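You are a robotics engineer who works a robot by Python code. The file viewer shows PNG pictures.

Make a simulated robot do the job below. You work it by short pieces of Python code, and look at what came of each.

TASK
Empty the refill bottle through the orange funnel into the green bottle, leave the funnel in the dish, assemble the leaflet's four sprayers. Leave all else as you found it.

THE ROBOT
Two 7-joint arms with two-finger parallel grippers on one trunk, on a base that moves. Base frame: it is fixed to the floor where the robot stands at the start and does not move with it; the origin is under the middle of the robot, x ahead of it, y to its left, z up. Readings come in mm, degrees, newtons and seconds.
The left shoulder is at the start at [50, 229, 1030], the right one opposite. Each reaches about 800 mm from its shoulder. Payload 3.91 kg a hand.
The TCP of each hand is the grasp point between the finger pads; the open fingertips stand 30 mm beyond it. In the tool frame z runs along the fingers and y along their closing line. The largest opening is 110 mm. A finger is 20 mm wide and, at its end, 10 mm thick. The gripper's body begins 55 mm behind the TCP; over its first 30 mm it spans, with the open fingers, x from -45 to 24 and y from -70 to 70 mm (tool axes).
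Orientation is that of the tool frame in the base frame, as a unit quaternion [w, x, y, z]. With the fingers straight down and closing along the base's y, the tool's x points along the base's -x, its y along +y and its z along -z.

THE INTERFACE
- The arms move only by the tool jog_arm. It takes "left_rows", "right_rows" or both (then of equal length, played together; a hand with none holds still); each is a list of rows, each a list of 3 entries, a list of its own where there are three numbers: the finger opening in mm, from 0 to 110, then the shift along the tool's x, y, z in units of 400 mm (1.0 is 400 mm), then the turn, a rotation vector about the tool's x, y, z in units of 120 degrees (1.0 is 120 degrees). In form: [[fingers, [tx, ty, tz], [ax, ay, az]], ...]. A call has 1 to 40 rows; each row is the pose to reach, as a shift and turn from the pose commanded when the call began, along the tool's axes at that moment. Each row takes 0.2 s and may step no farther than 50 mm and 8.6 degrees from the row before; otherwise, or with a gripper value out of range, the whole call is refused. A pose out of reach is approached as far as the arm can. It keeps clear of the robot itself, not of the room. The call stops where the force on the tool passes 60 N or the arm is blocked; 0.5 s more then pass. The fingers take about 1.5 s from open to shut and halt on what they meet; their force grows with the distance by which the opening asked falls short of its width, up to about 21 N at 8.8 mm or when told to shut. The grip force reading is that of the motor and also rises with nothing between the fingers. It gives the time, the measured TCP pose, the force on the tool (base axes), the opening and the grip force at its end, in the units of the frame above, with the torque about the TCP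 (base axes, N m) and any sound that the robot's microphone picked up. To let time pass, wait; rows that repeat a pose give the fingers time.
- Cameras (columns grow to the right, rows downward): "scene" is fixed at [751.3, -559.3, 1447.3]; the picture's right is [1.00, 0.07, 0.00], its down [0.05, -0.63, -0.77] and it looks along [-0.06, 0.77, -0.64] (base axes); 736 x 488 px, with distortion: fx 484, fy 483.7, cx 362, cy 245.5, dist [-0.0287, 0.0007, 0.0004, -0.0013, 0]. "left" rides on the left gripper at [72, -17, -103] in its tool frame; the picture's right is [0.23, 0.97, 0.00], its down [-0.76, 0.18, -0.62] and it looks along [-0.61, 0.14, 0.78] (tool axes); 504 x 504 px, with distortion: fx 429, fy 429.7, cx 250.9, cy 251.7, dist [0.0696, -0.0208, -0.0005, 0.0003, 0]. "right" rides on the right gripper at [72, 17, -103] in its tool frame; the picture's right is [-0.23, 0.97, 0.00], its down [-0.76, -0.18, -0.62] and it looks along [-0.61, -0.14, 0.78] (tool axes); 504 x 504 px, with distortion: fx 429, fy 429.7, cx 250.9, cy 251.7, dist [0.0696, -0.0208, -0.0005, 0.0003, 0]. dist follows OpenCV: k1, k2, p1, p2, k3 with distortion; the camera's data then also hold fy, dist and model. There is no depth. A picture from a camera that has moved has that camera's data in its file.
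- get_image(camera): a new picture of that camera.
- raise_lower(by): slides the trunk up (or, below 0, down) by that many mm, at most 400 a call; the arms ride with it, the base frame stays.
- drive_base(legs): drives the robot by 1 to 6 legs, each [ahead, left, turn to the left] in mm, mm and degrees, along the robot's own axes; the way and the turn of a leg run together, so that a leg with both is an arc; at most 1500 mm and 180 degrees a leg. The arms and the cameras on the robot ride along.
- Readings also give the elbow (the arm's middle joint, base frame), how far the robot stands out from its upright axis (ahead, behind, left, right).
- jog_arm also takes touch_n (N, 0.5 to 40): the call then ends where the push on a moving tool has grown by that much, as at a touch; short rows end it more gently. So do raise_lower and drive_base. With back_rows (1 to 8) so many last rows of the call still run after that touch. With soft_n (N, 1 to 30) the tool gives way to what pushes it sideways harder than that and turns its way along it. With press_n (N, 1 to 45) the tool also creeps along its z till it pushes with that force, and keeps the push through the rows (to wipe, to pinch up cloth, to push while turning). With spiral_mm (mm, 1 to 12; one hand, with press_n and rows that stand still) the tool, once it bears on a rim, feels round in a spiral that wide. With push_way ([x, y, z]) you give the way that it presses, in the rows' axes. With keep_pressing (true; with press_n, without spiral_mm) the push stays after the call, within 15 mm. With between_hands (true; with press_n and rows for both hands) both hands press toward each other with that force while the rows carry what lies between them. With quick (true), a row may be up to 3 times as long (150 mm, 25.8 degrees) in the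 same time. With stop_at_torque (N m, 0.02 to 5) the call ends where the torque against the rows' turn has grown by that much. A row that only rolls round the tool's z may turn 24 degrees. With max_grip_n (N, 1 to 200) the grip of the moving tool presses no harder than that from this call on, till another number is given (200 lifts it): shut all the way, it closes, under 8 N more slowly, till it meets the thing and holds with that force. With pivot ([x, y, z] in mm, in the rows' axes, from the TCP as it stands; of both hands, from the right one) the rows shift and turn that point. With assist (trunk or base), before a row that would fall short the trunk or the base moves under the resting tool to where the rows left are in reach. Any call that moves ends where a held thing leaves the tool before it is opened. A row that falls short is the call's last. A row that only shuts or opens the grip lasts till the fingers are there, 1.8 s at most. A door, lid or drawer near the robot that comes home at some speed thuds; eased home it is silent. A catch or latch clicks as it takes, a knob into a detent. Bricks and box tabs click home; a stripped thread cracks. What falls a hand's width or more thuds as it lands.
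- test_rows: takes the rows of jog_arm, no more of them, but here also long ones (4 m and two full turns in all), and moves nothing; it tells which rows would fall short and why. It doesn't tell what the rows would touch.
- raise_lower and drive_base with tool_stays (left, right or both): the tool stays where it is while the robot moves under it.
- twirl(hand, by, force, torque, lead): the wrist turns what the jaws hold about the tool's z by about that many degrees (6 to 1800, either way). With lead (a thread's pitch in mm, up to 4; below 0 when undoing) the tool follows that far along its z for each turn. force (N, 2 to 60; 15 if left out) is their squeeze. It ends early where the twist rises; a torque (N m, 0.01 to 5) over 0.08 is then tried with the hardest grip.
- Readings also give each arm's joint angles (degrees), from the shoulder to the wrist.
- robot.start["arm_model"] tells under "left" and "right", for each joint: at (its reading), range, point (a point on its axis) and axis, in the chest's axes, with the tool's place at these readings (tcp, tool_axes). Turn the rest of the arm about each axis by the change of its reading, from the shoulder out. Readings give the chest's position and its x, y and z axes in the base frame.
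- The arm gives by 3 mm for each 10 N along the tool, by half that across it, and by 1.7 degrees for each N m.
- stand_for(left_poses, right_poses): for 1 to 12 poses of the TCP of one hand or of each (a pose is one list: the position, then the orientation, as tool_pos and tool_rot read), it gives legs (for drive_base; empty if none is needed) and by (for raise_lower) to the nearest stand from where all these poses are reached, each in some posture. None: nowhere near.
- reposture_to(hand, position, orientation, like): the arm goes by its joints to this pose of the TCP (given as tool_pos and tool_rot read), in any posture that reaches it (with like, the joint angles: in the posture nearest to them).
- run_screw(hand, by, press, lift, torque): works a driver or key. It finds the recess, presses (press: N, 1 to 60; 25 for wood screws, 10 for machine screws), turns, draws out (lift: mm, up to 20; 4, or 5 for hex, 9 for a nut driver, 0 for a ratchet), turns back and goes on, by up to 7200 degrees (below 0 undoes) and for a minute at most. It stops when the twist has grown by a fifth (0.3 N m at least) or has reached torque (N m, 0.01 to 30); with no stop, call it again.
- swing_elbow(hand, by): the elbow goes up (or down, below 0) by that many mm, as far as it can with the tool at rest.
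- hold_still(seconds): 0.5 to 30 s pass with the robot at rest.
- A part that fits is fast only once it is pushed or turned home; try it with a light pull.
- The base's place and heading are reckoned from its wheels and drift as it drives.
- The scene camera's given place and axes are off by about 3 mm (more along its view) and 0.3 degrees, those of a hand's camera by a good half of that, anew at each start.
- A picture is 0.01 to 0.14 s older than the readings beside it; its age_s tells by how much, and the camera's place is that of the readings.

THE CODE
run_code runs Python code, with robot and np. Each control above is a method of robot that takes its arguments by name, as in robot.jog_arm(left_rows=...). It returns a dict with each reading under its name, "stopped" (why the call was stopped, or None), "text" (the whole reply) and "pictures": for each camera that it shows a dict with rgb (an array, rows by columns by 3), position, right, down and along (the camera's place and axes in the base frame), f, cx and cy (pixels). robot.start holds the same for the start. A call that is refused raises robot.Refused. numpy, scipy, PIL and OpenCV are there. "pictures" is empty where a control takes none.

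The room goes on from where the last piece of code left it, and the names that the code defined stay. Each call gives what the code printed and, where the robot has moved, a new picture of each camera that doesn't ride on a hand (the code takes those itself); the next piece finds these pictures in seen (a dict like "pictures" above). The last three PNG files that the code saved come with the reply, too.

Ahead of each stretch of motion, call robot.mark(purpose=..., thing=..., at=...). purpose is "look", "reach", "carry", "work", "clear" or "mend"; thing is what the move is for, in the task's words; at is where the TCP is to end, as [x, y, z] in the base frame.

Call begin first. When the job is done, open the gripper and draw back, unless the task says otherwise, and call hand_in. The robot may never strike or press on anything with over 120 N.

Request:
begin()

```text
The code runs in /workdir/runs/start0.
time_s: 0.0
left_tool_pos: [350.4, 422.2, 1018.2]
left_tool_rot: [0.0, 0.001, 1.0, 0.001]
left_contact_force: [0.0, 0.5, -0.8]
left_torque: [0.05, 0.0, 0.0]
left_finger_gap: 110.2
left_grip_force: 0.1
left_joint angles: [0.7, 113.8, 15.1, 106.1, 117.4, -97.3, 21.0]
left_elbow: [68.2, 511.5, 1161.2]
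right_tool_pos: [417.1, 17.3, 1078.4]
right_tool_rot: [0.0, 0.0, 1.0, 0.001]
right_contact_force: [-0.6, 0.4, -0.5]
right_torque: [0.02, -0.04, 0.0]
right_finger_gap: 110.1
right_grip_force: 0.0
right_joint angles: [108.6, 5.8, -69.3, 77.3, -75.4, 115.2, -101.8]
right_elbow: [344.9, -243.8, 1138.6]
trunk travel left (down, up): [-250.0, 253.0]
robot x, y, heading: [2.4, -2.2, 0.0]
stands out: [461.0, 295.0, 580.0, 309.0]
chest position: [0.2, 0.6, 1029.7]
chest axes: [[1.0, 0.0, 0.0], [0.0, 1.0, 0.0], [0.0, 0.0, 1.0]]
at 0 s; pictures: scene
```

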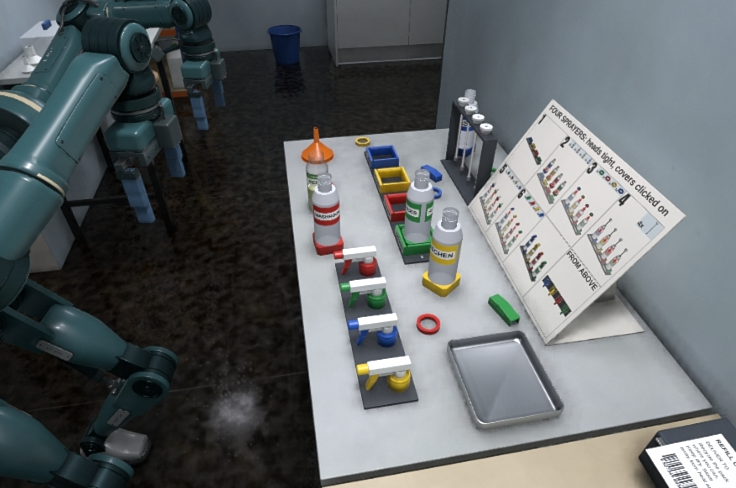

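```python
from PIL import Image
import cv2, json
print(robot.start.keys())
print(robot.start['text'] if 'text' in robot.start else '')
print(robot.start['arm_model'])
P={}
for c in ['scene','left','right']:
    r=robot.get_image(camera=c)
    p=r['pictures'][c]; P[c]=p
    print(c,{k:v for k,v in p.items() if k!='rgb'})
    im=Image.fromarray(p['rgb'])
    im.resize((im.width*2,im.height*2),Image.LANCZOS).save(f'{c}.png')
```

```text
dict_keys(['stopped', 'text', 'time_s', 'left_tool_pos', 'left_tool_rot', 'left_contact_force', 'left_torque', 'left_finger_gap', 'left_grip_force', 'left_joint angles', 'left_elbow', 'right_tool_pos', 'right_tool_rot', 'right_contact_force', 'right_torque', 'right_finger_gap', 'right_grip_force', 'right_joint angles', 'right_elbow', 'trunk travel left (down, up)', 'robot x, y, heading', 'stands out', 'chest position', 'chest axes', 'pictures', 'arm_model'])
time_s: 0.0
left_tool_pos: [350.4, 422.2, 1018.2]
left_tool_rot: [0.0, 0.001, 1.0, 0.001]
left_contact_force: [0.0, 0.5, -0.8]
left_torque: [0.05, 0.0, 0.0]
left_finger_gap: 110.2
left_grip_force: 0.1
left_joint angles: [0.7, 113.8, 15.1, 106.1, 117.4, -97.3, 21.0]
left_elbow: [68.2, 511.5, 1161.2]
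right_tool_pos: [417.1, 17.3, 1078.4]
right_tool_rot: [0.0, 0.0, 1.0, 0.001]
right_contact_force: [-0.6, 0.4, -0.5]
right_torque: [0.02, -0.04, 0.0]
right_finger_gap: 110.1
right_grip_force: 0.0
right_joint angles: [108.6, 5.8, -69.3, 77.3, -75.4, 115.2, -101.8]
right_elbow: [344.9, -243.8, 1138.6]
trunk travel left (down, up): [-250.0, 253.0]
robot x, y, heading: [2.4, -2.2, 0.0]
stands out: [461.0, 295.0, 580.0, 309.0]
chest position: [0.2, 0.6, 1029.7]
chest axes: [[1.0, 0.0, 0.0], [0.0, 1.0, 0.0], [0.0, 0.0, 1.0]]
{'left': {'at': [0.67, 113.78, 15.08, 106.13, 117.41, -97.33, 20.97], 'range': [[-66.0, 170.0], [-23.0, 147.0], [-147.0, 147.0], [2.0, 144.0], [-164.0, 164.0], [-115.0, 115.0], [-172.0, 172.0]], 'point': [[50.0, 164.6, 0.0], [50.0, 229.0, 0.0], [49.6, 314.1, 37.5], [67.8, 510.6, 130.0], [162.0, 493.5, 151.4], [350.9, 421.1, 177.4], [350.9, 421.1, 122.4]], 'axis': [[0.0, -1.0, 0.0], [0.9999, 0.0, 0.0117], [0.0047, -0.9151, -0.4032], [0.2704, 0.3894, -0.8805], [-0.9262, 0.355, -0.1275], [-0.3579, -0.9338, -0.0001], [0.0, -0.0001, 1.0]], 'slides': [False, False, False, False, False, False, False], 'tcp': [350.9, 421.1, -12.6], 'tool_axes': [[-1.0, 0.0, 0.0], [0.0, 1.0, 0.0001], [0.0, 0.0001, -1.0]]}, 'right': {'at': [108.59, 5.81, -69.33, 77.25, -75.39, 115.16, -101.84], 'range': [[-66.0, 170.0], [-23.0, 147.0], [-147.0, 147.0], [2.0, 144.0], [-164.0, 164.0], [-115.0, 115.0], [-172.0, 172.0]], 'point': [[50.0, -164.6, 0.0], [50.0, -229.0, 0.0], [137.7, -238.4, 29.5], [341.9, -241.8, 105.6], [378.2, -162.8, 151.1], [416.1, 17.8, 238.0], [416.1, 17.8, 183.0]], 'axis': [[0.0, -1.0, 0.0], [0.3189, 0.0, -0.9478], [0.9429, -0.1012, 0.3172], [-0.3322, -0.3513, 0.8754], [0.1858, 0.8855, 0.4258], [-0.9786, 0.2057, -0.0006], [0.0008, 0.0006, -1.0]], 'slides': [False, False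, False, False, False, False, False], 'tcp': [416.2, 17.9, 48.0], 'tool_axes': [[-1.0, 0.0006, -0.0008], [0.0006, 1.0, 0.0006], [0.0008, 0.0006, -1.0]]}}
scene {'position': array([ 751.3, -559.3, 1447.3]), 'right': array([0.9974, 0.0726, 0.    ]), 'down': array([ 0.0461, -0.6334, -0.7725]), 'along': array([-0.0561,  0.7704, -0.635 ]), 'f': 484.0, 'cx': 362.0, 'cy': 245.5, 'fy': 483.7, 'dist': array([-0.0287,  0.0007,  0.0004, -0.0013,  0.    ]), 'model': 'radial', 'age_s': 0.108}
left {'position': array([ 278.5,  405.4, 1119.9]), 'right': array([-2.265e-01,  9.741e-01,  5.000e-04]), 'down': array([0.7612, 0.1767, 0.6239]), 'along': array([ 0.6076,  0.1416, -0.7815]), 'f': 429.0, 'cx': 250.9, 'cy': 251.7, 'fy': 429.7, 'dist': array([ 0.0696, -0.0208, -0.0005,  0.0003,  0.    ]), 'model': 'radial', 'age_s': 0.039}
right {'position': array([ 342.9,   34.8, 1179.6]), 'right': array([0.2282, 0.9736, 0.001 ]), 'down': array([ 0.7616, -0.1792,  0.6228]), 'along': array([ 0.6065, -0.1413, -0.7824]), 'f': 429.0, 'cx': 250.9, 'cy': 251.7, 'fy': 429.7, 'dist': array([ 0.0696, -0.0208, -0.0005,  0.0003,  0.    ]), 'model': 'radial', 'age_s': 0.04}
at 0 s; pictures: scene.png, left.png, right.png
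```

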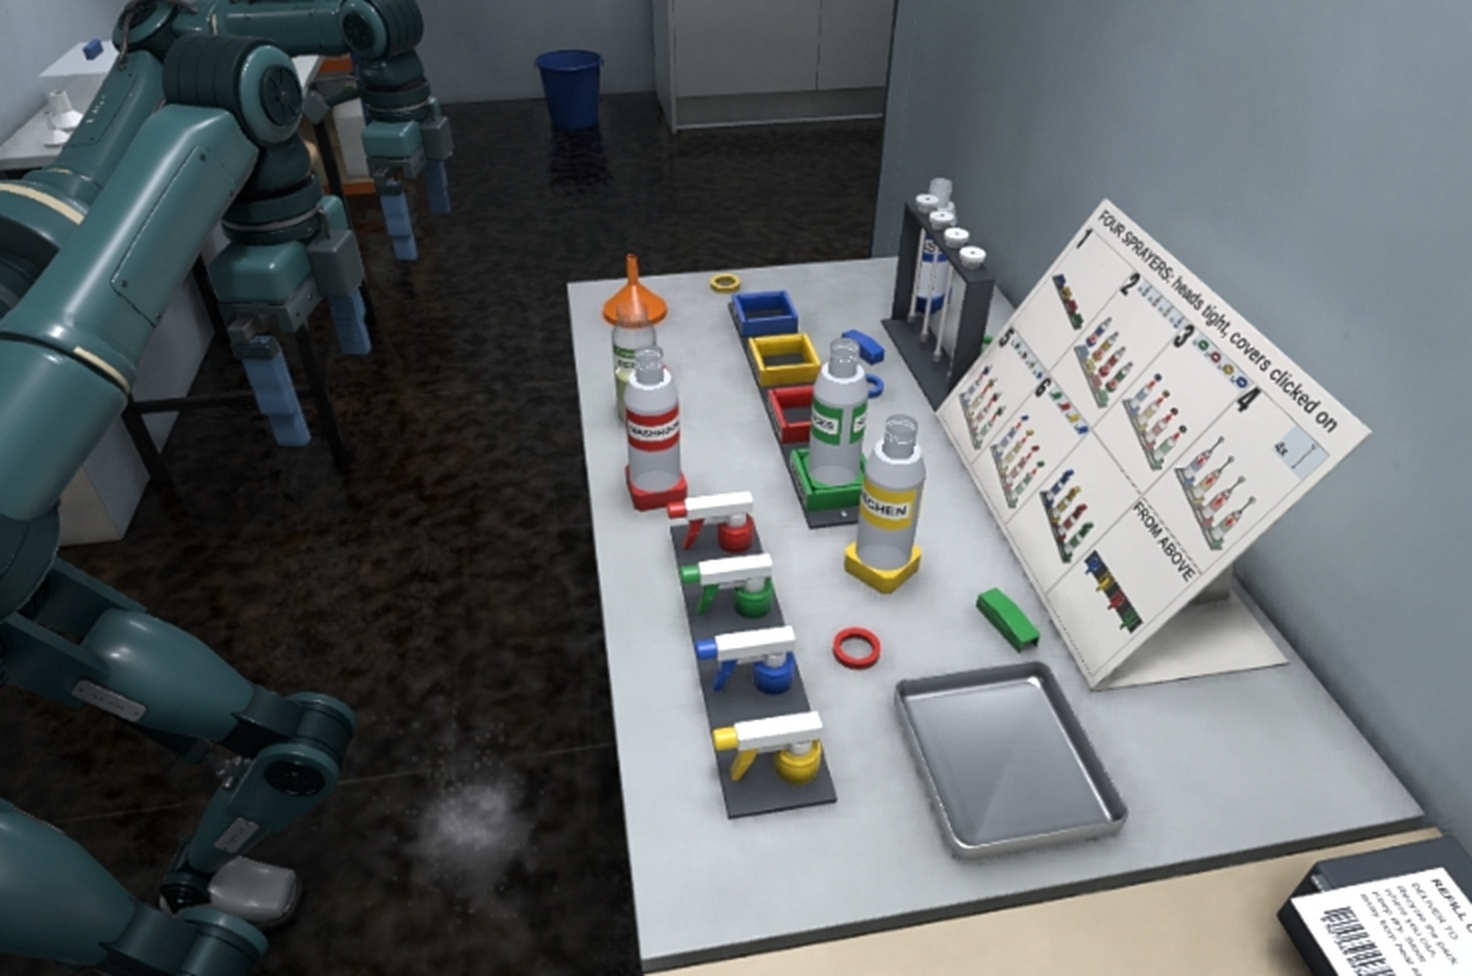

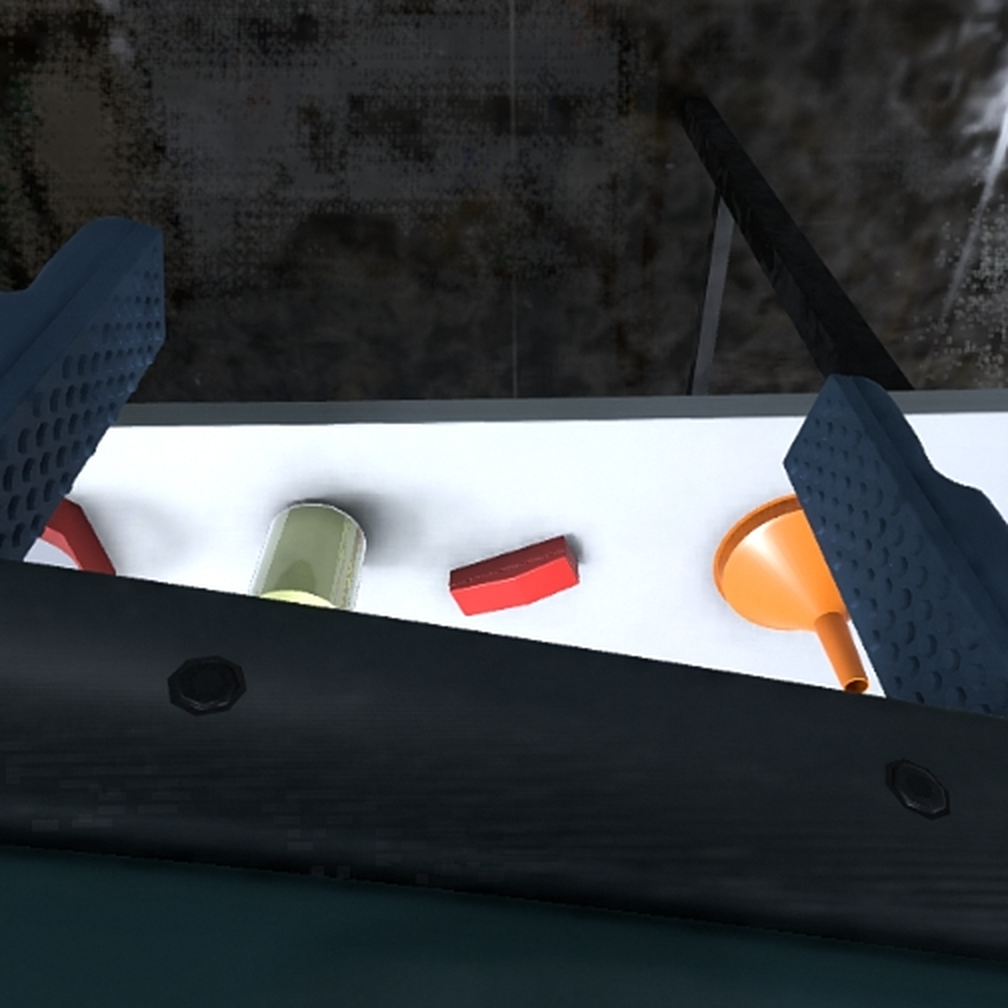

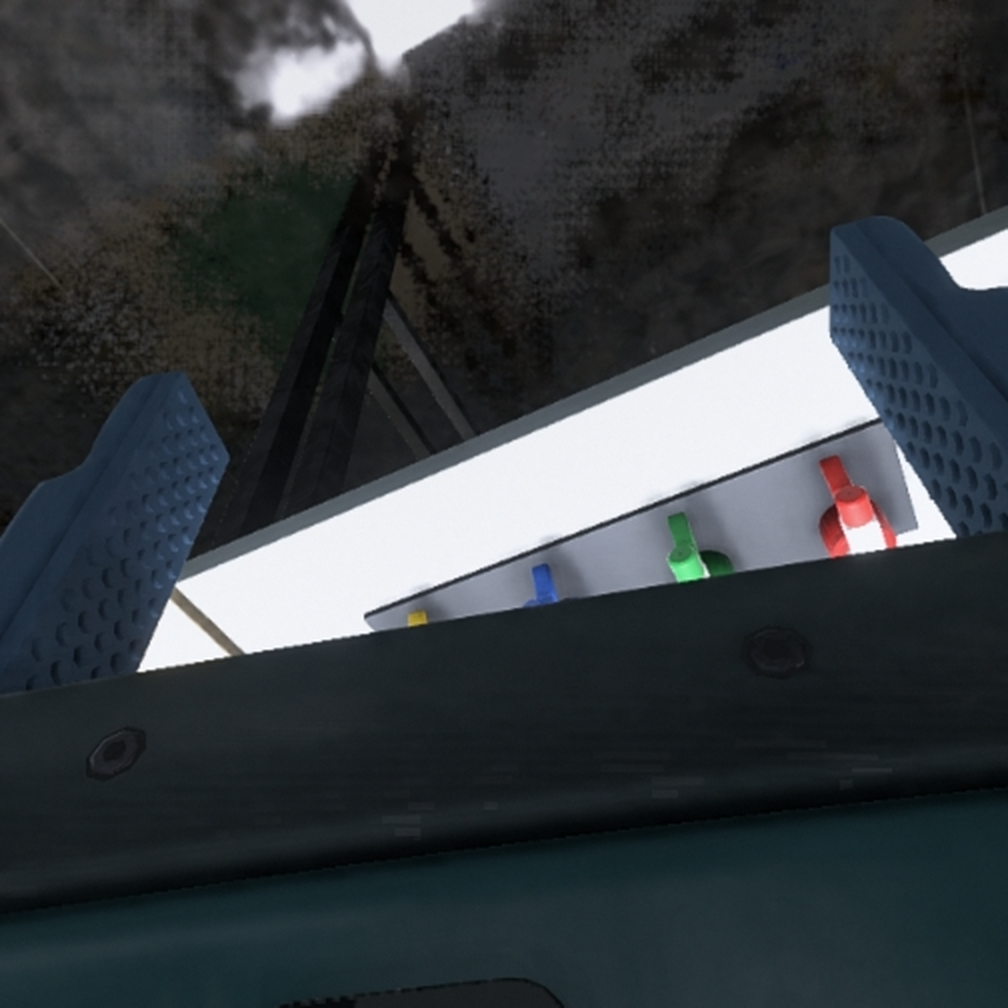

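```python
def grab(c,n=1):
    ps=[robot.get_image(camera=c)['pictures'][c] for _ in range(n)]
    p=dict(ps[-1]); p['rgb']=np.clip(np.mean([q['rgb'].astype(float) for q in ps],0)+.5,0,255).astype(np.uint8)
    return p
def crop(p,box,s,name,grid=0):
    im=Image.fromarray(p['rgb']).crop(box)
    im=im.resize((int(im.width*s),int(im.height*s)),Image.BICUBIC)
    if grid:
        from PIL import ImageDraw
        d=ImageDraw.Draw(im)
        for x in range((box[0]//grid+1)*grid,box[2],grid):
            X=(x-box[0]+.5)*s; d.line([X,0,X,8],fill=(255,0,255)); d.text((X+2,8),str(x),fill=(255,0,255))
            for y in range((box[1]//grid+1)*grid,box[3],grid):
                Y=(y-box[1]+.5)*s; d.ellipse([X-1,Y-1,X+1,Y+1],fill=(255,0,255))
        for y in range((box[1]//grid+1)*grid,box[3],grid):
            Y=(y-box[1]+.5)*s; d.line([0,Y,8,Y],fill=(255,0,255)); d.text((10,Y-5),str(y),fill=(255,0,255))
    im.save(name)
S0=grab('scene',8)
crop(S0,(455,90,700,355),5,'a.png')
crop(S0,(275,80,510,270),6,'b.png',20)
crop(S0,(300,200,580,440),5,'c.png',20)
```

```text
at 0 s; pictures: a.png, b.png, c.png
```

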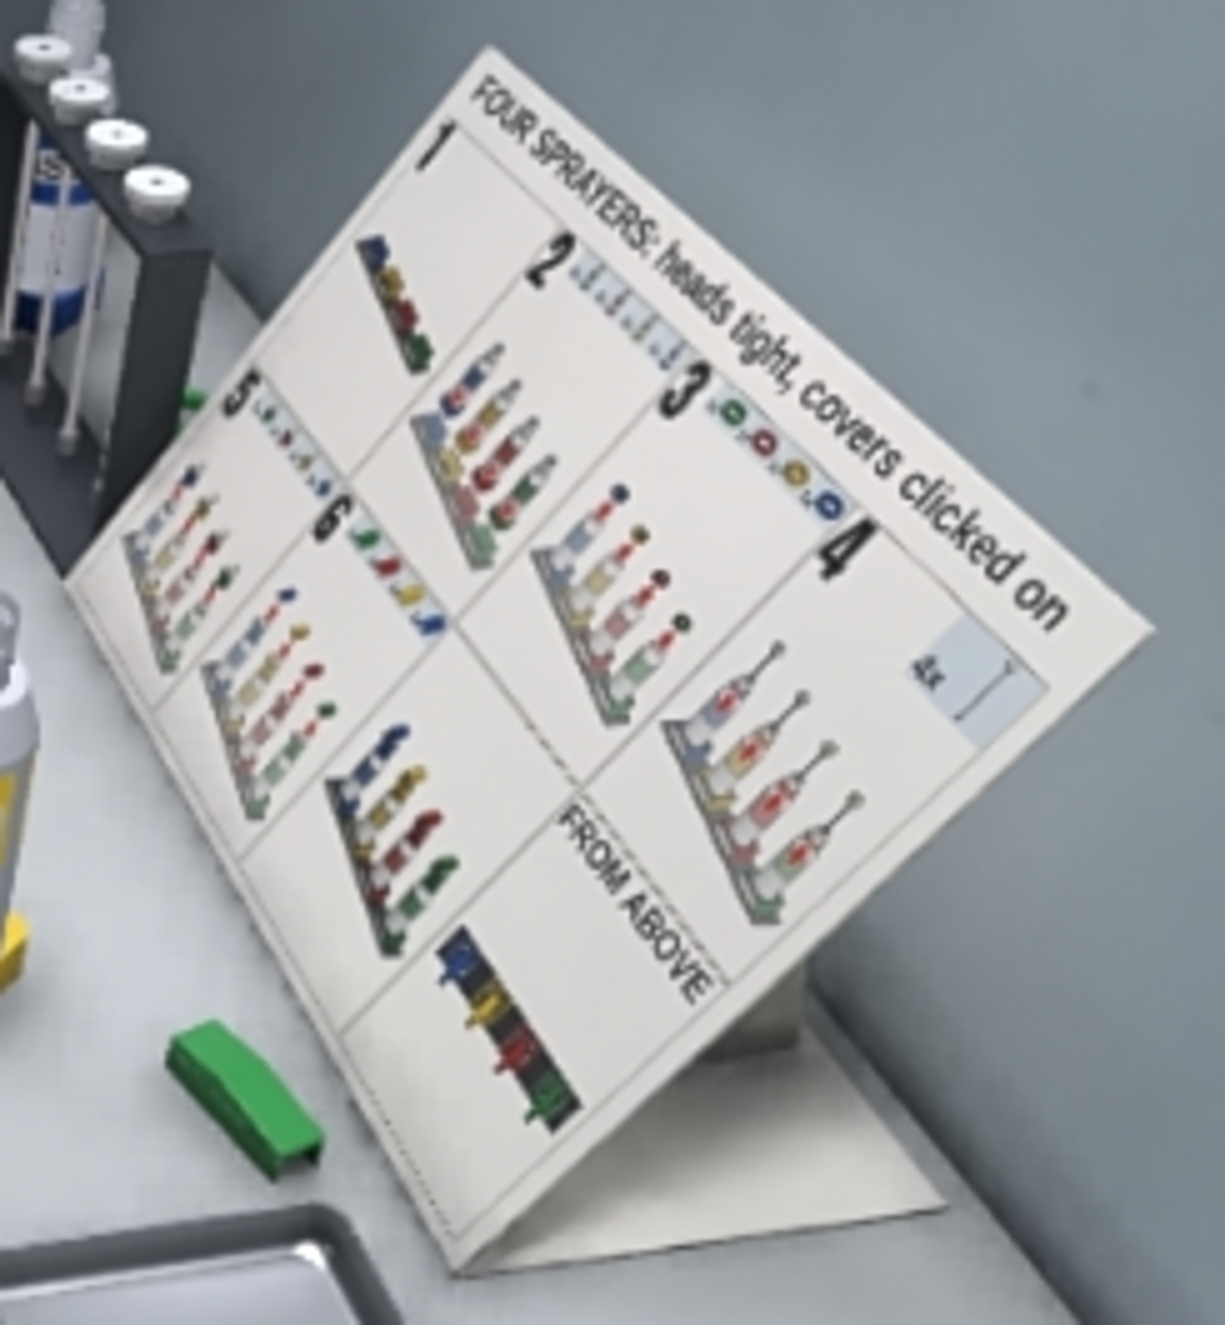

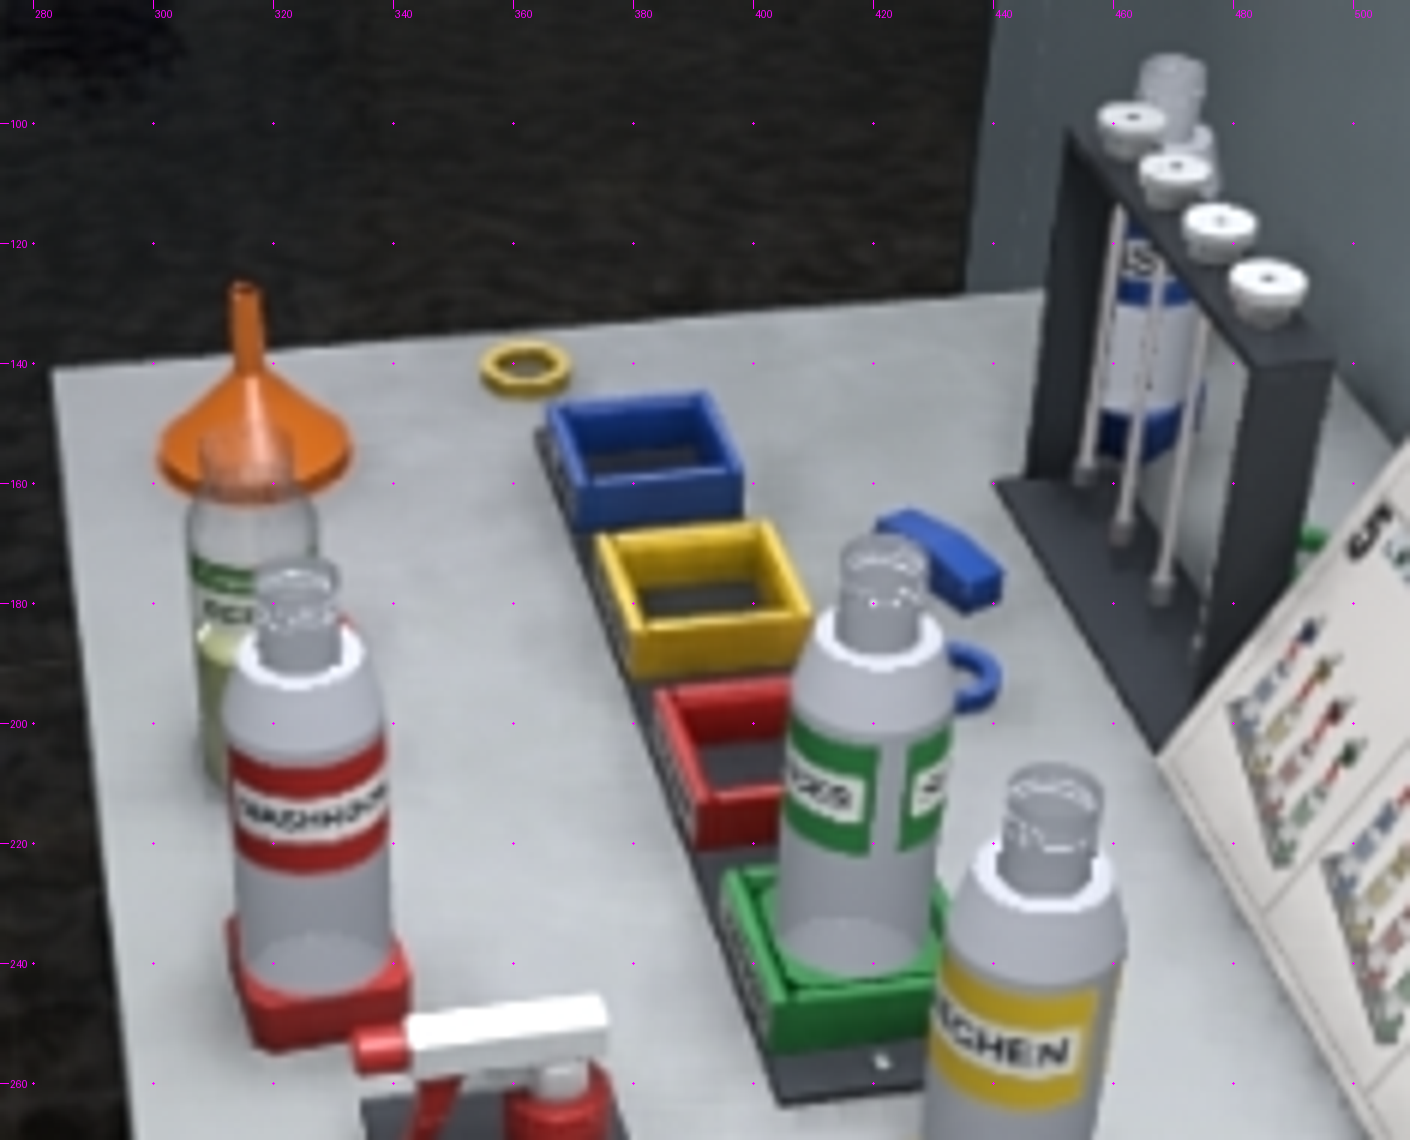

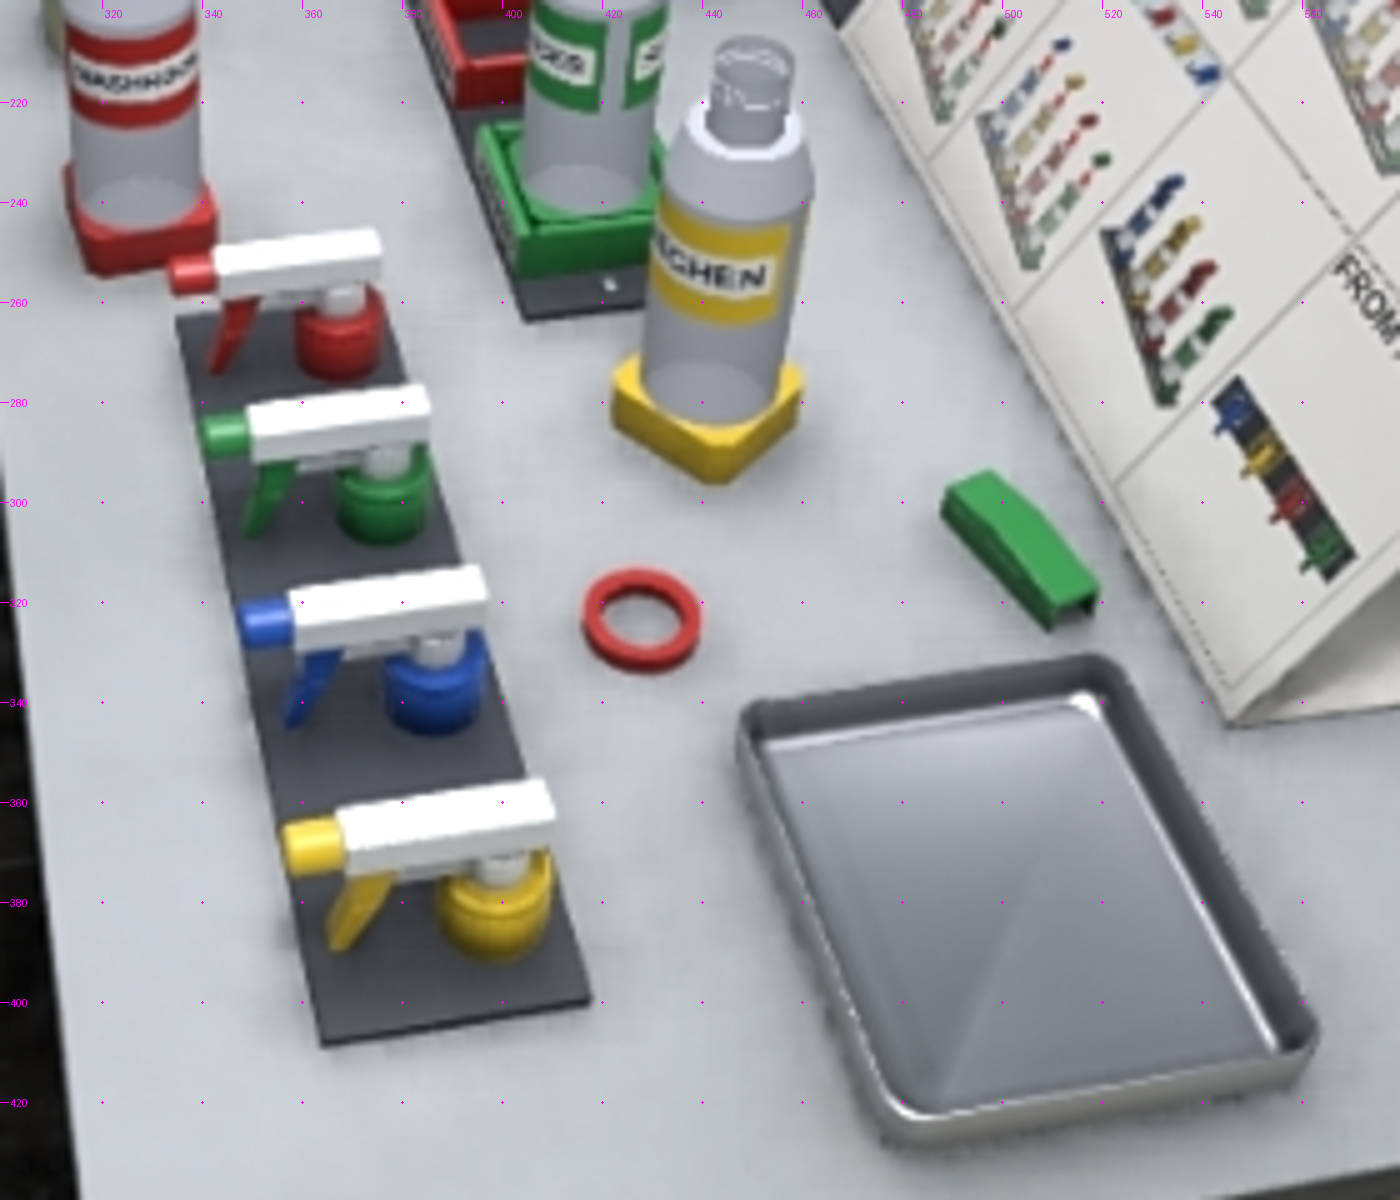

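```python
from scipy.spatial.transform import Rotation as Rot
np.set_printoptions(precision=1,suppress=True,linewidth=150)
def Kof(p): return np.array([[p['f'],0,p['cx']],[0,p.get('fy',p['f']),p['cy']],[0,0,1.]])
def Rof(p):
    M=np.array([p['right'],p['down'],p['along']]).T
    u,s,vt=np.linalg.svd(M); return u@vt
def ray(p,uv):
    n=cv2.undistortPoints(np.array([[uv]],float),Kof(p),np.array(p['dist'],float))[0,0]
    d=Rof(p)@np.array([n[0],n[1],1.]); return np.array(p['position'],float),d/np.linalg.norm(d)
def onz(p,uv,z):
    o,d=ray(p,uv); return o+d*(z-o[2])/d[2]
def proj(p,X):
    X=np.atleast_2d(np.array(X,float)); Xc=(X-p['position'])@Rof(p)
    uv,_=cv2.projectPoints(Xc,np.zeros(3),np.zeros(3),Kof(p),np.array(p['dist'],float)); return uv[:,0].squeeze()
def tri(*obs):
    A=np.zeros((3,3));b=np.zeros(3);rs=[]
    for p,uv in obs:
        o,d=ray(p,uv);M=np.eye(3)-np.outer(d,d);A+=M;b+=M@o;rs.append((o,M))
    X=np.linalg.solve(A,b); return X,[round(float(np.linalg.norm(M@(X-o))),1) for o,M in rs]
L0=grab('left',4);R0=grab('right',4)
print('plate corner',tri((S0,(364,408.3)),(R0,(182.5,306))))
print('funnel tip',tri((S0,(315,127)),(L0,(427.5,342.5))))
print('red nozzle',tri((S0,(333.5,254.3)),(R0,(426,246.5))))
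print('red trig',tri((S0,(342.5,274)),(R0,(415,229))))
# rectify leaflet
src=np.float32([[455+490/5-.5,90+45/5-.5],[455+1157/5-.5,90+629/5-.5],[455+453/5-.5,90+1275/5-.5],[455+66/5-.5,90+578/5-.5]])
H=cv2.getPerspectiveTransform(src,np.float32([[0,0],[1600,0],[1600,1100],[0,1100]]))
Image.fromarray(cv2.warpPerspective(S0['rgb'],H,(1600,1100),flags=cv2.INTER_CUBIC)).save('a.png')
```

```text
plate corner (array([ 723.2, -145.5,  779.6]), [1.7, 1.7])
funnel tip (array([538.4, 626.8, 870.8]), [1.5, 1.5])
red nozzle (array([643.5, 146.3, 838. ]), [2.1, 2.1])
red trig (array([659.9, 150. , 785.2]), [0.8, 0.8])
at 0 s; pictures: a.png
```

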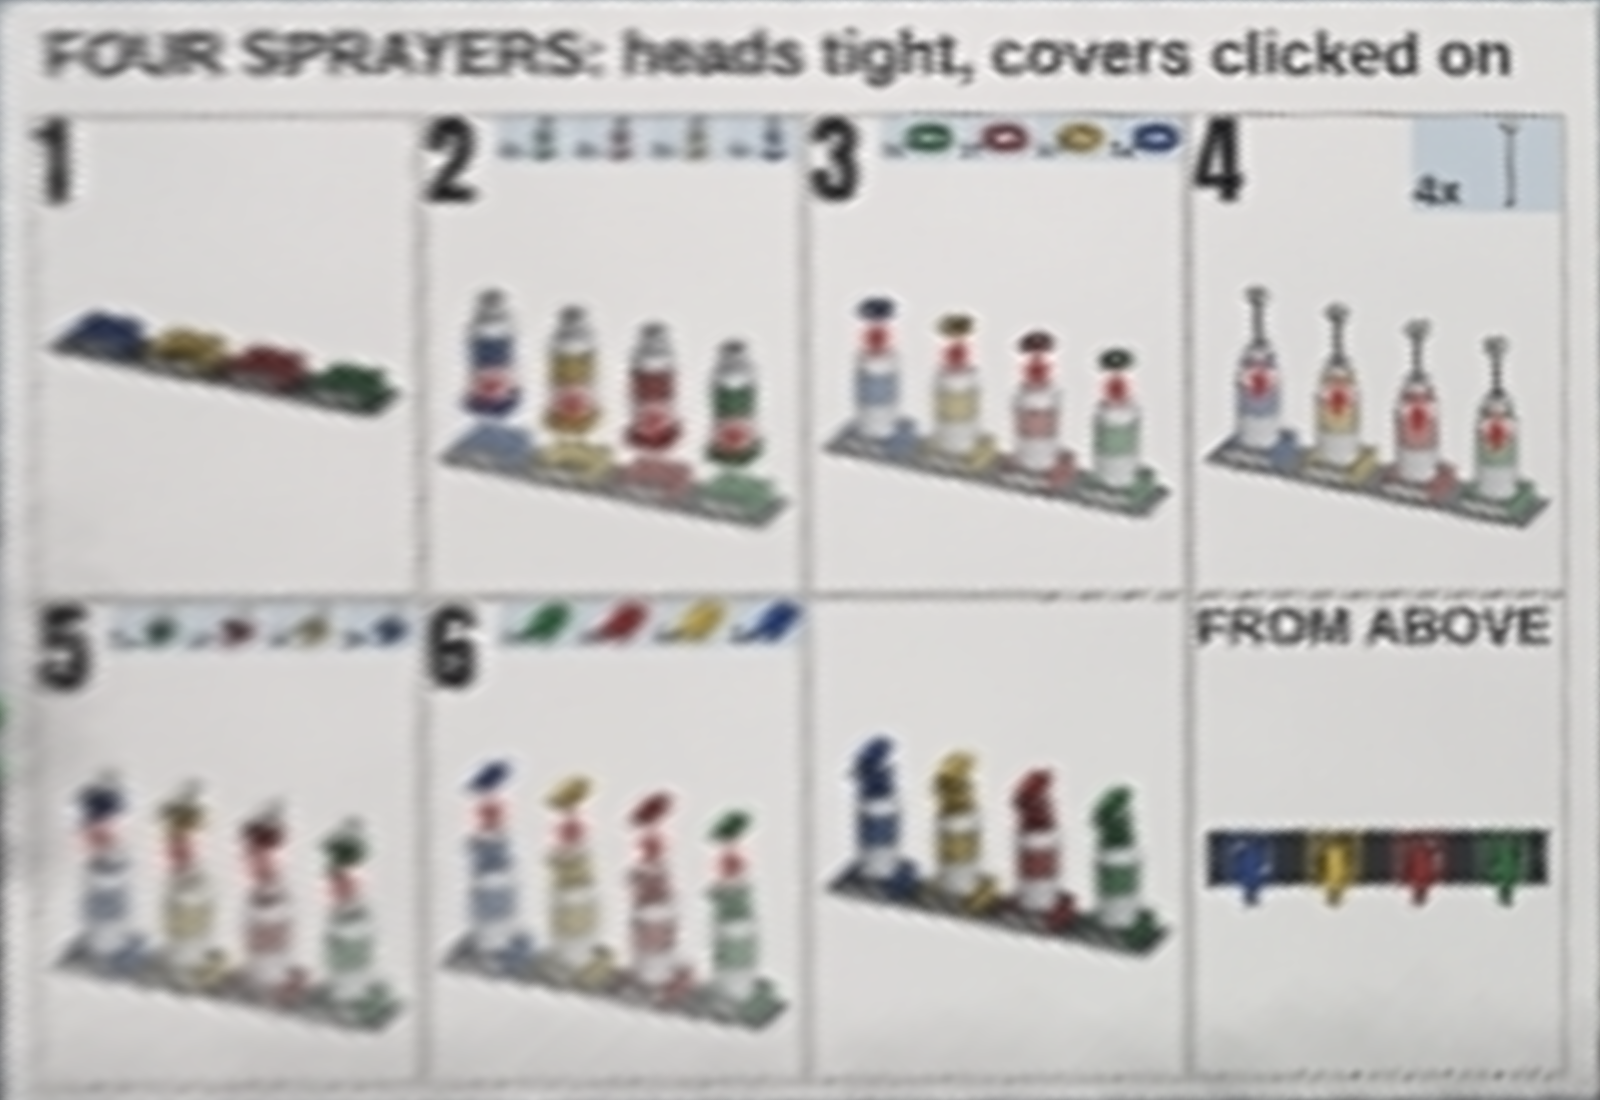

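```python
ZT=776.
from PIL import ImageDraw
def ortho(p,z,xr,yr,s,name,g=50):
    # picture: up = +x, left = +y
    xs=np.arange(xr[1],xr[0],-1/s); ys=np.arange(yr[1],yr[0],-1/s)
    X,Y=np.meshgrid(xs,ys,indexing='ij')
    Pw=np.stack([X,Y,np.full_like(X,z)],-1).reshape(-1,3)
    Xc=(Pw-p['position'])@Rof(p); zz=np.maximum(Xc[:,2],1); x=Xc[:,0]/zz;y=Xc[:,1]/zz
    k1,k2,p1,p2,k3=p['dist']; r2=x*x+y*y; f=1+k1*r2+k2*r2*r2
    xd=x*f+2*p1*x*y+p2*(r2+2*x*x); yd=y*f+p1*(r2+2*y*y)+2*p2*x*y
    u=xd*p['f']+p['cx']; v=yd*p['fy']+p['cy']; u[r2>2]=-10
    im=Image.fromarray(cv2.remap(p['rgb'],u.reshape(X.shape).astype(np.float32),v.reshape(X.shape).astype(np.float32),cv2.INTER_CUBIC))
    d=ImageDraw.Draw(im)
    for x in range(int(np.ceil(xr[0]/g)*g),int(xr[1]),g):
        r=(xr[1]-x)*s; d.text((2,r-5),str(x),fill=(255,0,255))
        for y in range(int(np.ceil(yr[0]/g)*g),int(yr[1]),g):
            c=(yr[1]-y)*s; d.line([c-2,r,c+2,r],fill=(255,0,255)); d.line([c,r-2,c,r+2],fill=(255,0,255))
    for y in range(int(np.ceil(yr[0]/g)*g),int(yr[1]),g):
        d.text(((yr[1]-y)*s-8,2),str(y),fill=(255,0,255))
    if name: im.save(name)
    return im
ortho(S0,ZT,(420,1260),(-320,850),1.3,'a.png')
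for n,uv,z in [('tableFL',(283.3,140.7),ZT),('tableNR',(320,478),ZT),('tableBackR',(711,407),ZT),('funnel',(317,153),ZT),('yring',(362,140.7),ZT+5),('rring',(427.8,323),ZT+5),('bring',(433,192),ZT+5),('gring',(493,171),ZT+5)]:
    print(n,onz(S0,uv,z))
```

```text
tableFL [423.1 727.9 776. ]
tableNR [ 671.  -254.6  776. ]
tableBackR [1270.4 -104.6  776. ]
funnel [534.  660.3 776. ]
yring [657.2 734.9 781. ]
rring [827.8  36.5 781. ]
bring [854.8 473.  781. ]
gring [1019.9  588.4  781. ]
at 0 s; pictures: a.png
```

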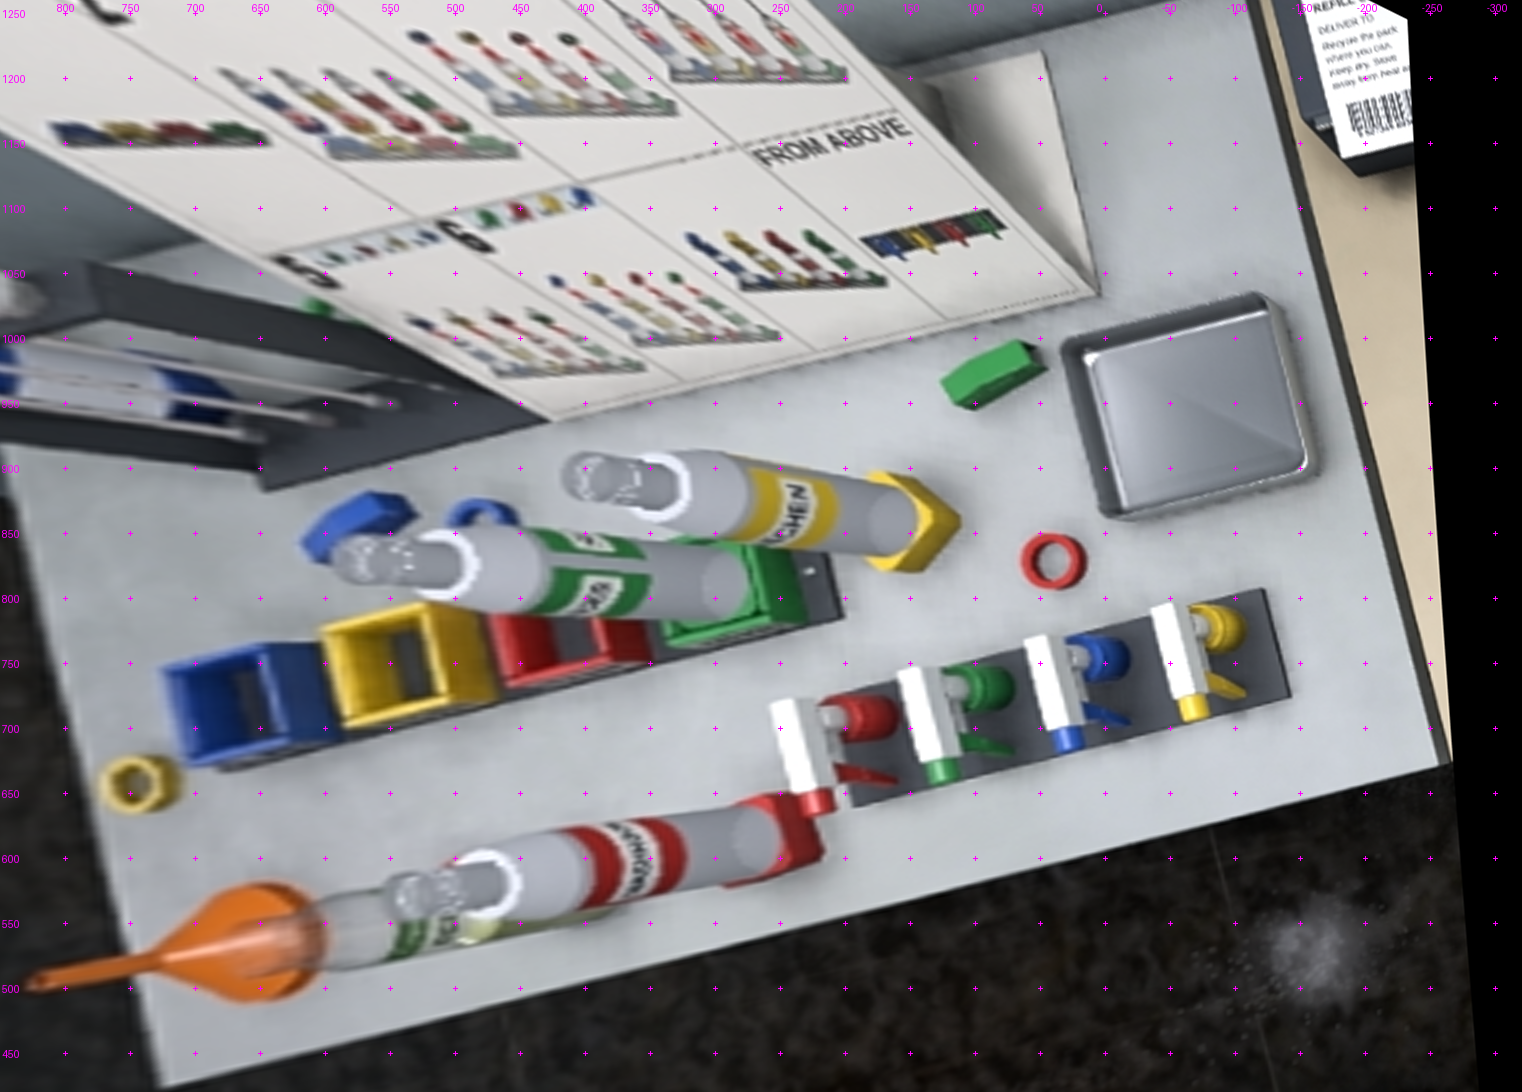

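```python
crop(S0,(285,115,365,265),9,'a.png',10)
crop(L0,(100,220,460,360),4,'b.png',20)
crop(S0,(385,160,475,305),9,'c.png',10)
```

```text
at 0 s; pictures: a.png, b.png, c.png
```

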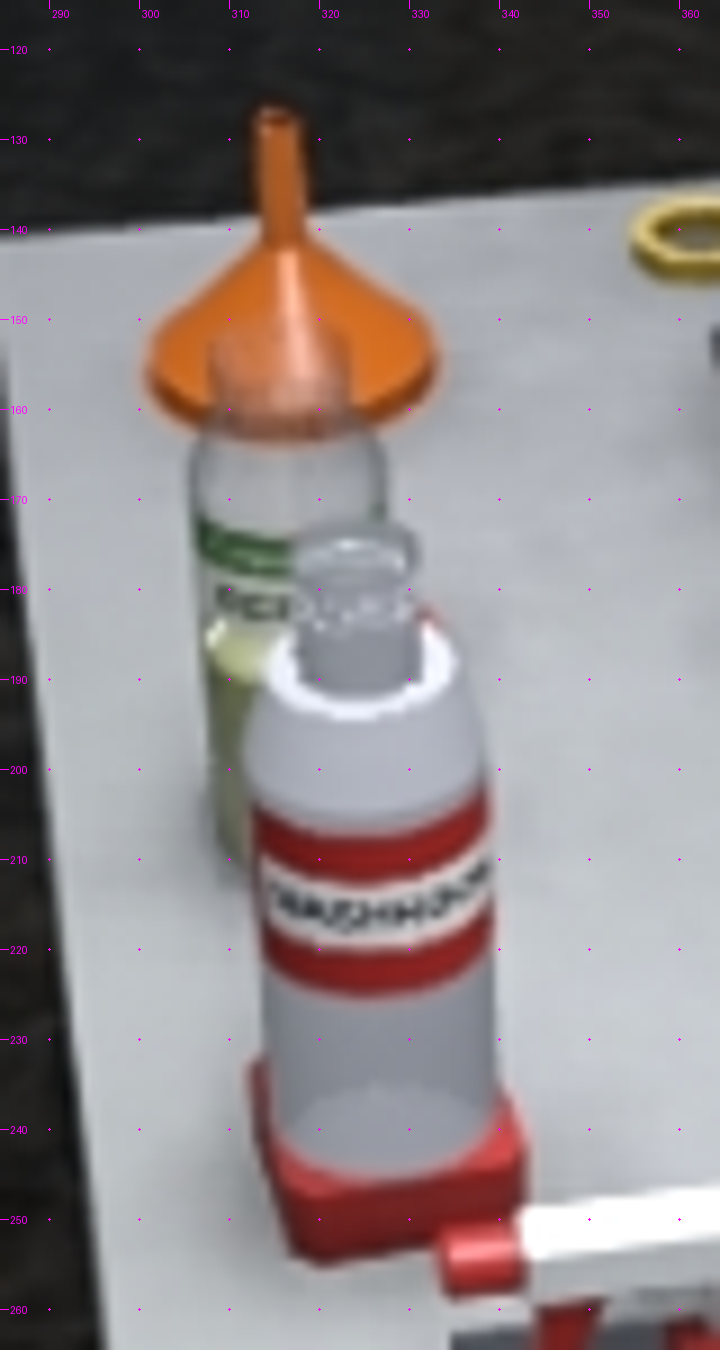

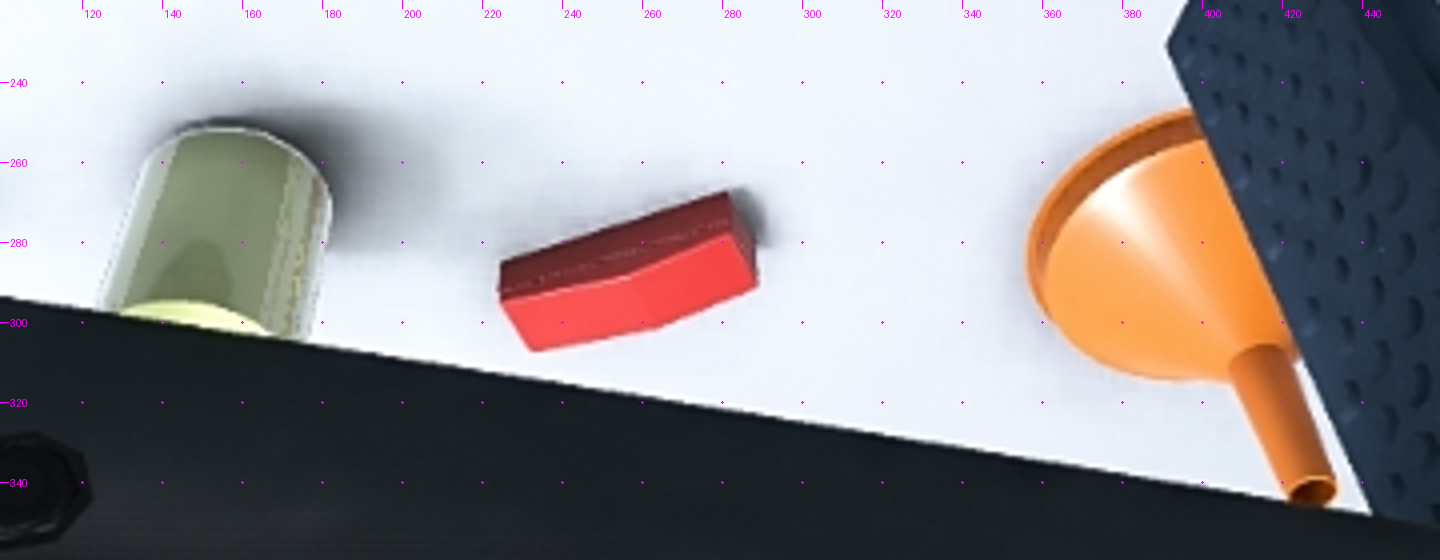

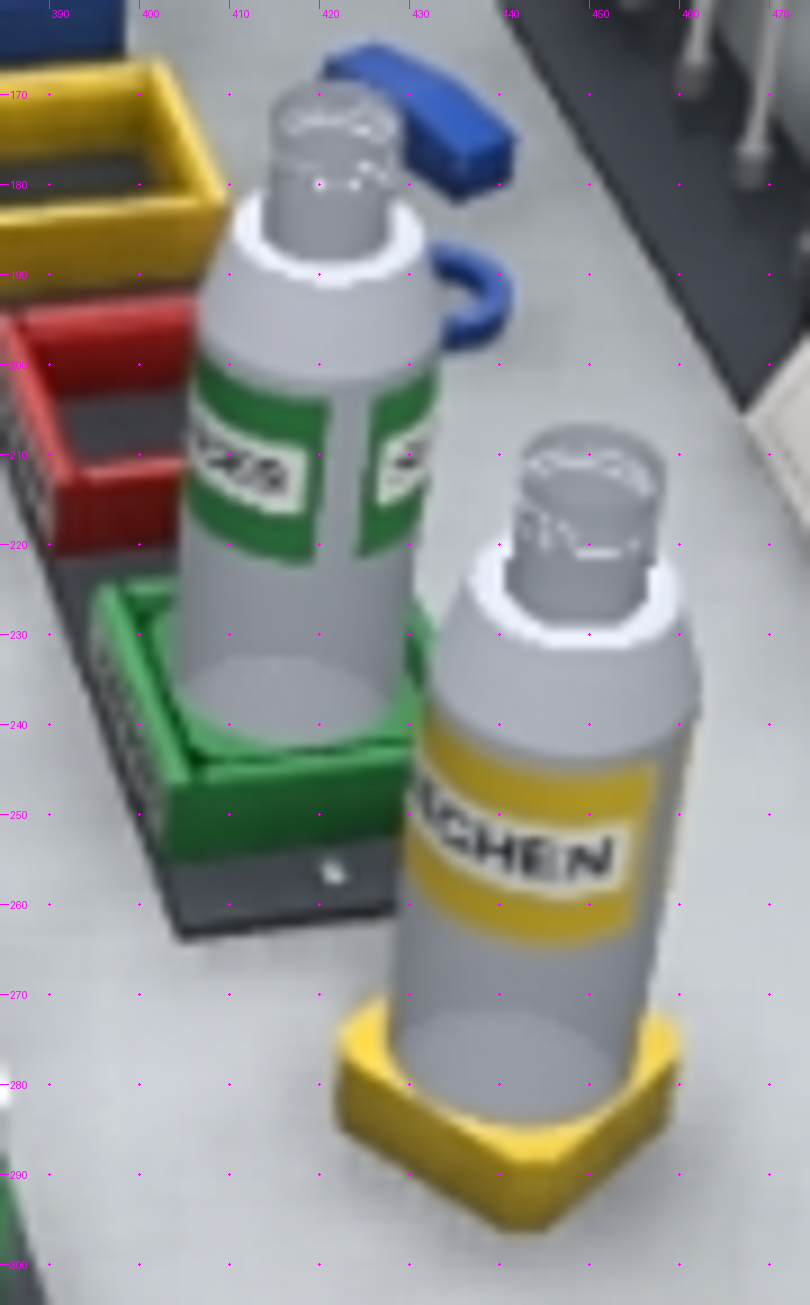

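```python
from scipy.optimize import least_squares
TH=np.radians(14.15)
U=np.array([np.cos(TH),np.sin(TH),0]);V=np.array([-np.sin(TH),np.cos(TH),0]);Z=np.array([0,0,1.])
def uv(X): X=np.array(X); return np.array([X@U,X@V,X[2]])
def W(u,v,z): return u*U+v*V+z*Z
def circ(c,r,n=48,a=None):
    t=np.linspace(0,2*np.pi,n+1); return np.array(c)+r*np.stack([np.cos(t),np.sin(t),0*t],1)
def rect(c,a,b,ang):
    e1=np.array([np.cos(np.radians(ang)),np.sin(np.radians(ang)),0]);e2=np.cross(Z,e1)
    return np.array([np.array(c)+e1*a/2*i+e2*b/2*j for i,j in [(1,1),(1,-1),(-1,-1),(-1,1),(1,1)]])
def over(p,box,s,name,lines=(),pts=(),grid=0):
    crop(p,box,s,name,grid); im=Image.open(name); d=ImageDraw.Draw(im)
    for L in lines:
        q=(np.atleast_2d(proj(p,L))-np.array(box[:2])+.5)*s; d.line([tuple(x) for x in q],fill=(0,255,255),width=1)
    for X in pts:
        x,y=(proj(p,X)-np.array(box[:2])+.5)*s; d.line([x-5,y,x+5,y],fill=(255,0,0)); d.line([x,y-5,x,y+5],fill=(255,0,0))
    im.save(name)
def vert(p,uvb,zb,uvt):
    b=onz(p,uvb,zb); o,d=ray(p,uvt); t=((b-o)[:2]@d[:2])/(d[:2]@d[:2]); return b,o+d*t
def fitcirc(p,pts,z):
    X=np.array([onz(p,q,z)[:2] for q in pts]); A=np.c_[2*X,np.ones(len(X))]; s=np.linalg.lstsq(A,(X**2).sum(1),rcond=None)[0]
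    r=np.sqrt(s[2]+s[0]**2+s[1]**2); return np.array([s[0],s[1],z]),r
for z in (772,776,780,784):
    print(z,'funnel L',fitcirc(L0,[(397,246.3),(380,250.5),(366,260.5),(358,273),(356.3,285)],z),'S',fitcirc(S0,[(300.8,156.5),(305,161),(316,163.7),(328,161),(333,155.5)],z))
    print('  refill L',fitcirc(L0,[(137,259),(145,253),(156,250.5),(170,255),(179,264),(182,274)],z))
    print('  edge L',uv(onz(L0,(100,212),z)),uv(onz(L0,(390,208.5),z)),'R',uv(onz(R0,(100,287),z)),uv(onz(R0,(410,153),z)),'S',uv(onz(S0,(283.3,140.7),z)),uv(onz(S0,(320,478),z)))
print('yellow',vert(S0,(440.5,284.5),776,(450.3,212)))
print('yellow foot',[onz(S0,q,776) for q in [(422,285),(440,296),(445,296),(458.7,284.5)]])
print('red',vert(S0,(327.3,244.5),776,(324,176.3)))
print('green',vert(S0,(415.5,242),779,(422,173)))
print('sockets',[uv(onz(S0,q,779)) for q in [(404.5,263.3),(403,255),(390.3,221),(380,193),(371,167.5),(398,165),(363.5,150.5)]])
```

```text
772 funnel L (array([546.7, 628.4, 772. ]), np.float64(41.95733664341001)) S (array([535. , 652.9, 772. ]), np.float64(45.441490160320406))
  refill L (array([595. , 377.4, 772. ]), np.float64(24.976015095744977))
  edge L [595.6 176.3 772. ] [596.8 453.6 772. ] R [ 591.6 -397.9  772. ] [590.1   3.6 772. ] S [588.2 610.3 772. ] [ 588.4 -409.   772. ]
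776 funnel L (array([543.7, 625.9, 776. ]), np.float64(41.47492978344594)) S (array([536.3, 645.7, 776. ]), np.float64(45.17232688379137))
  refill L (array([591.3, 377.7, 776. ]), np.float64(24.688851944309334))
  edge L [592.9 178.  776. ] [594.1 452.2 776. ] R [ 589.1 -394.5  776. ] [587.7   3.1 776. ] S [588.2 602.4 776. ] [ 588.5 -410.9  776. ]
780 funnel L (array([540.6, 623.3, 780. ]), np.float64(40.99252292352547)) S (array([537.5, 638.5, 780. ]), np.float64(44.90316360725862))
  refill L (array([587.7, 378. , 780. ]), np.float64(24.401688792877557))
  edge L [590.3 179.7 780. ] [591.5 450.7 780. ] R [ 586.7 -391.   780. ] [585.2   2.5 780. ] S [588.2 594.5 780. ] [ 588.5 -412.8  780. ]
784 funnel L (array([537.5, 620.7, 784. ]), np.float64(40.51011606357471)) S (array([538.8, 631.3, 784. ]), np.float64(44.634000330725996))
  refill L (array([584.1, 378.3, 784. ]), np.float64(24.114525641430465))
  edge L [587.7 181.4 784. ] [588.9 449.2 784. ] R [ 584.2 -387.6  784. ] [582.8   2.  784. ] S [588.3 586.6 784. ] [ 588.5 -414.7  784. ]
yellow (array([856.8, 144.4, 776. ]), array([855.9, 144.6, 952.8]))
yellow foot [array([820. , 140.4, 776. ]), array([854.2, 112.1, 776. ]), array([863.9, 112.8, 776. ]), array([893.1, 147. , 776. ])]
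red (array([616. , 253.1, 776. ]), array([617.3, 253.3, 949.1]))
green (array([808.5, 272.1, 779. ]), array([809.2, 272. , 953.9]))
sockets [array([809.8,   1.8, 779. ]), array([813. ,  28.2, 779. ]), array([812.9, 151.4, 779. ]), array([813.2, 271. , 779. ]), array([814.5, 398.2, 779. ]), array([889.7, 398.7, 779. ]), array([811.3, 495.8, 779. ])]
at 0 s; pictures: none, as the robot has not moved
```

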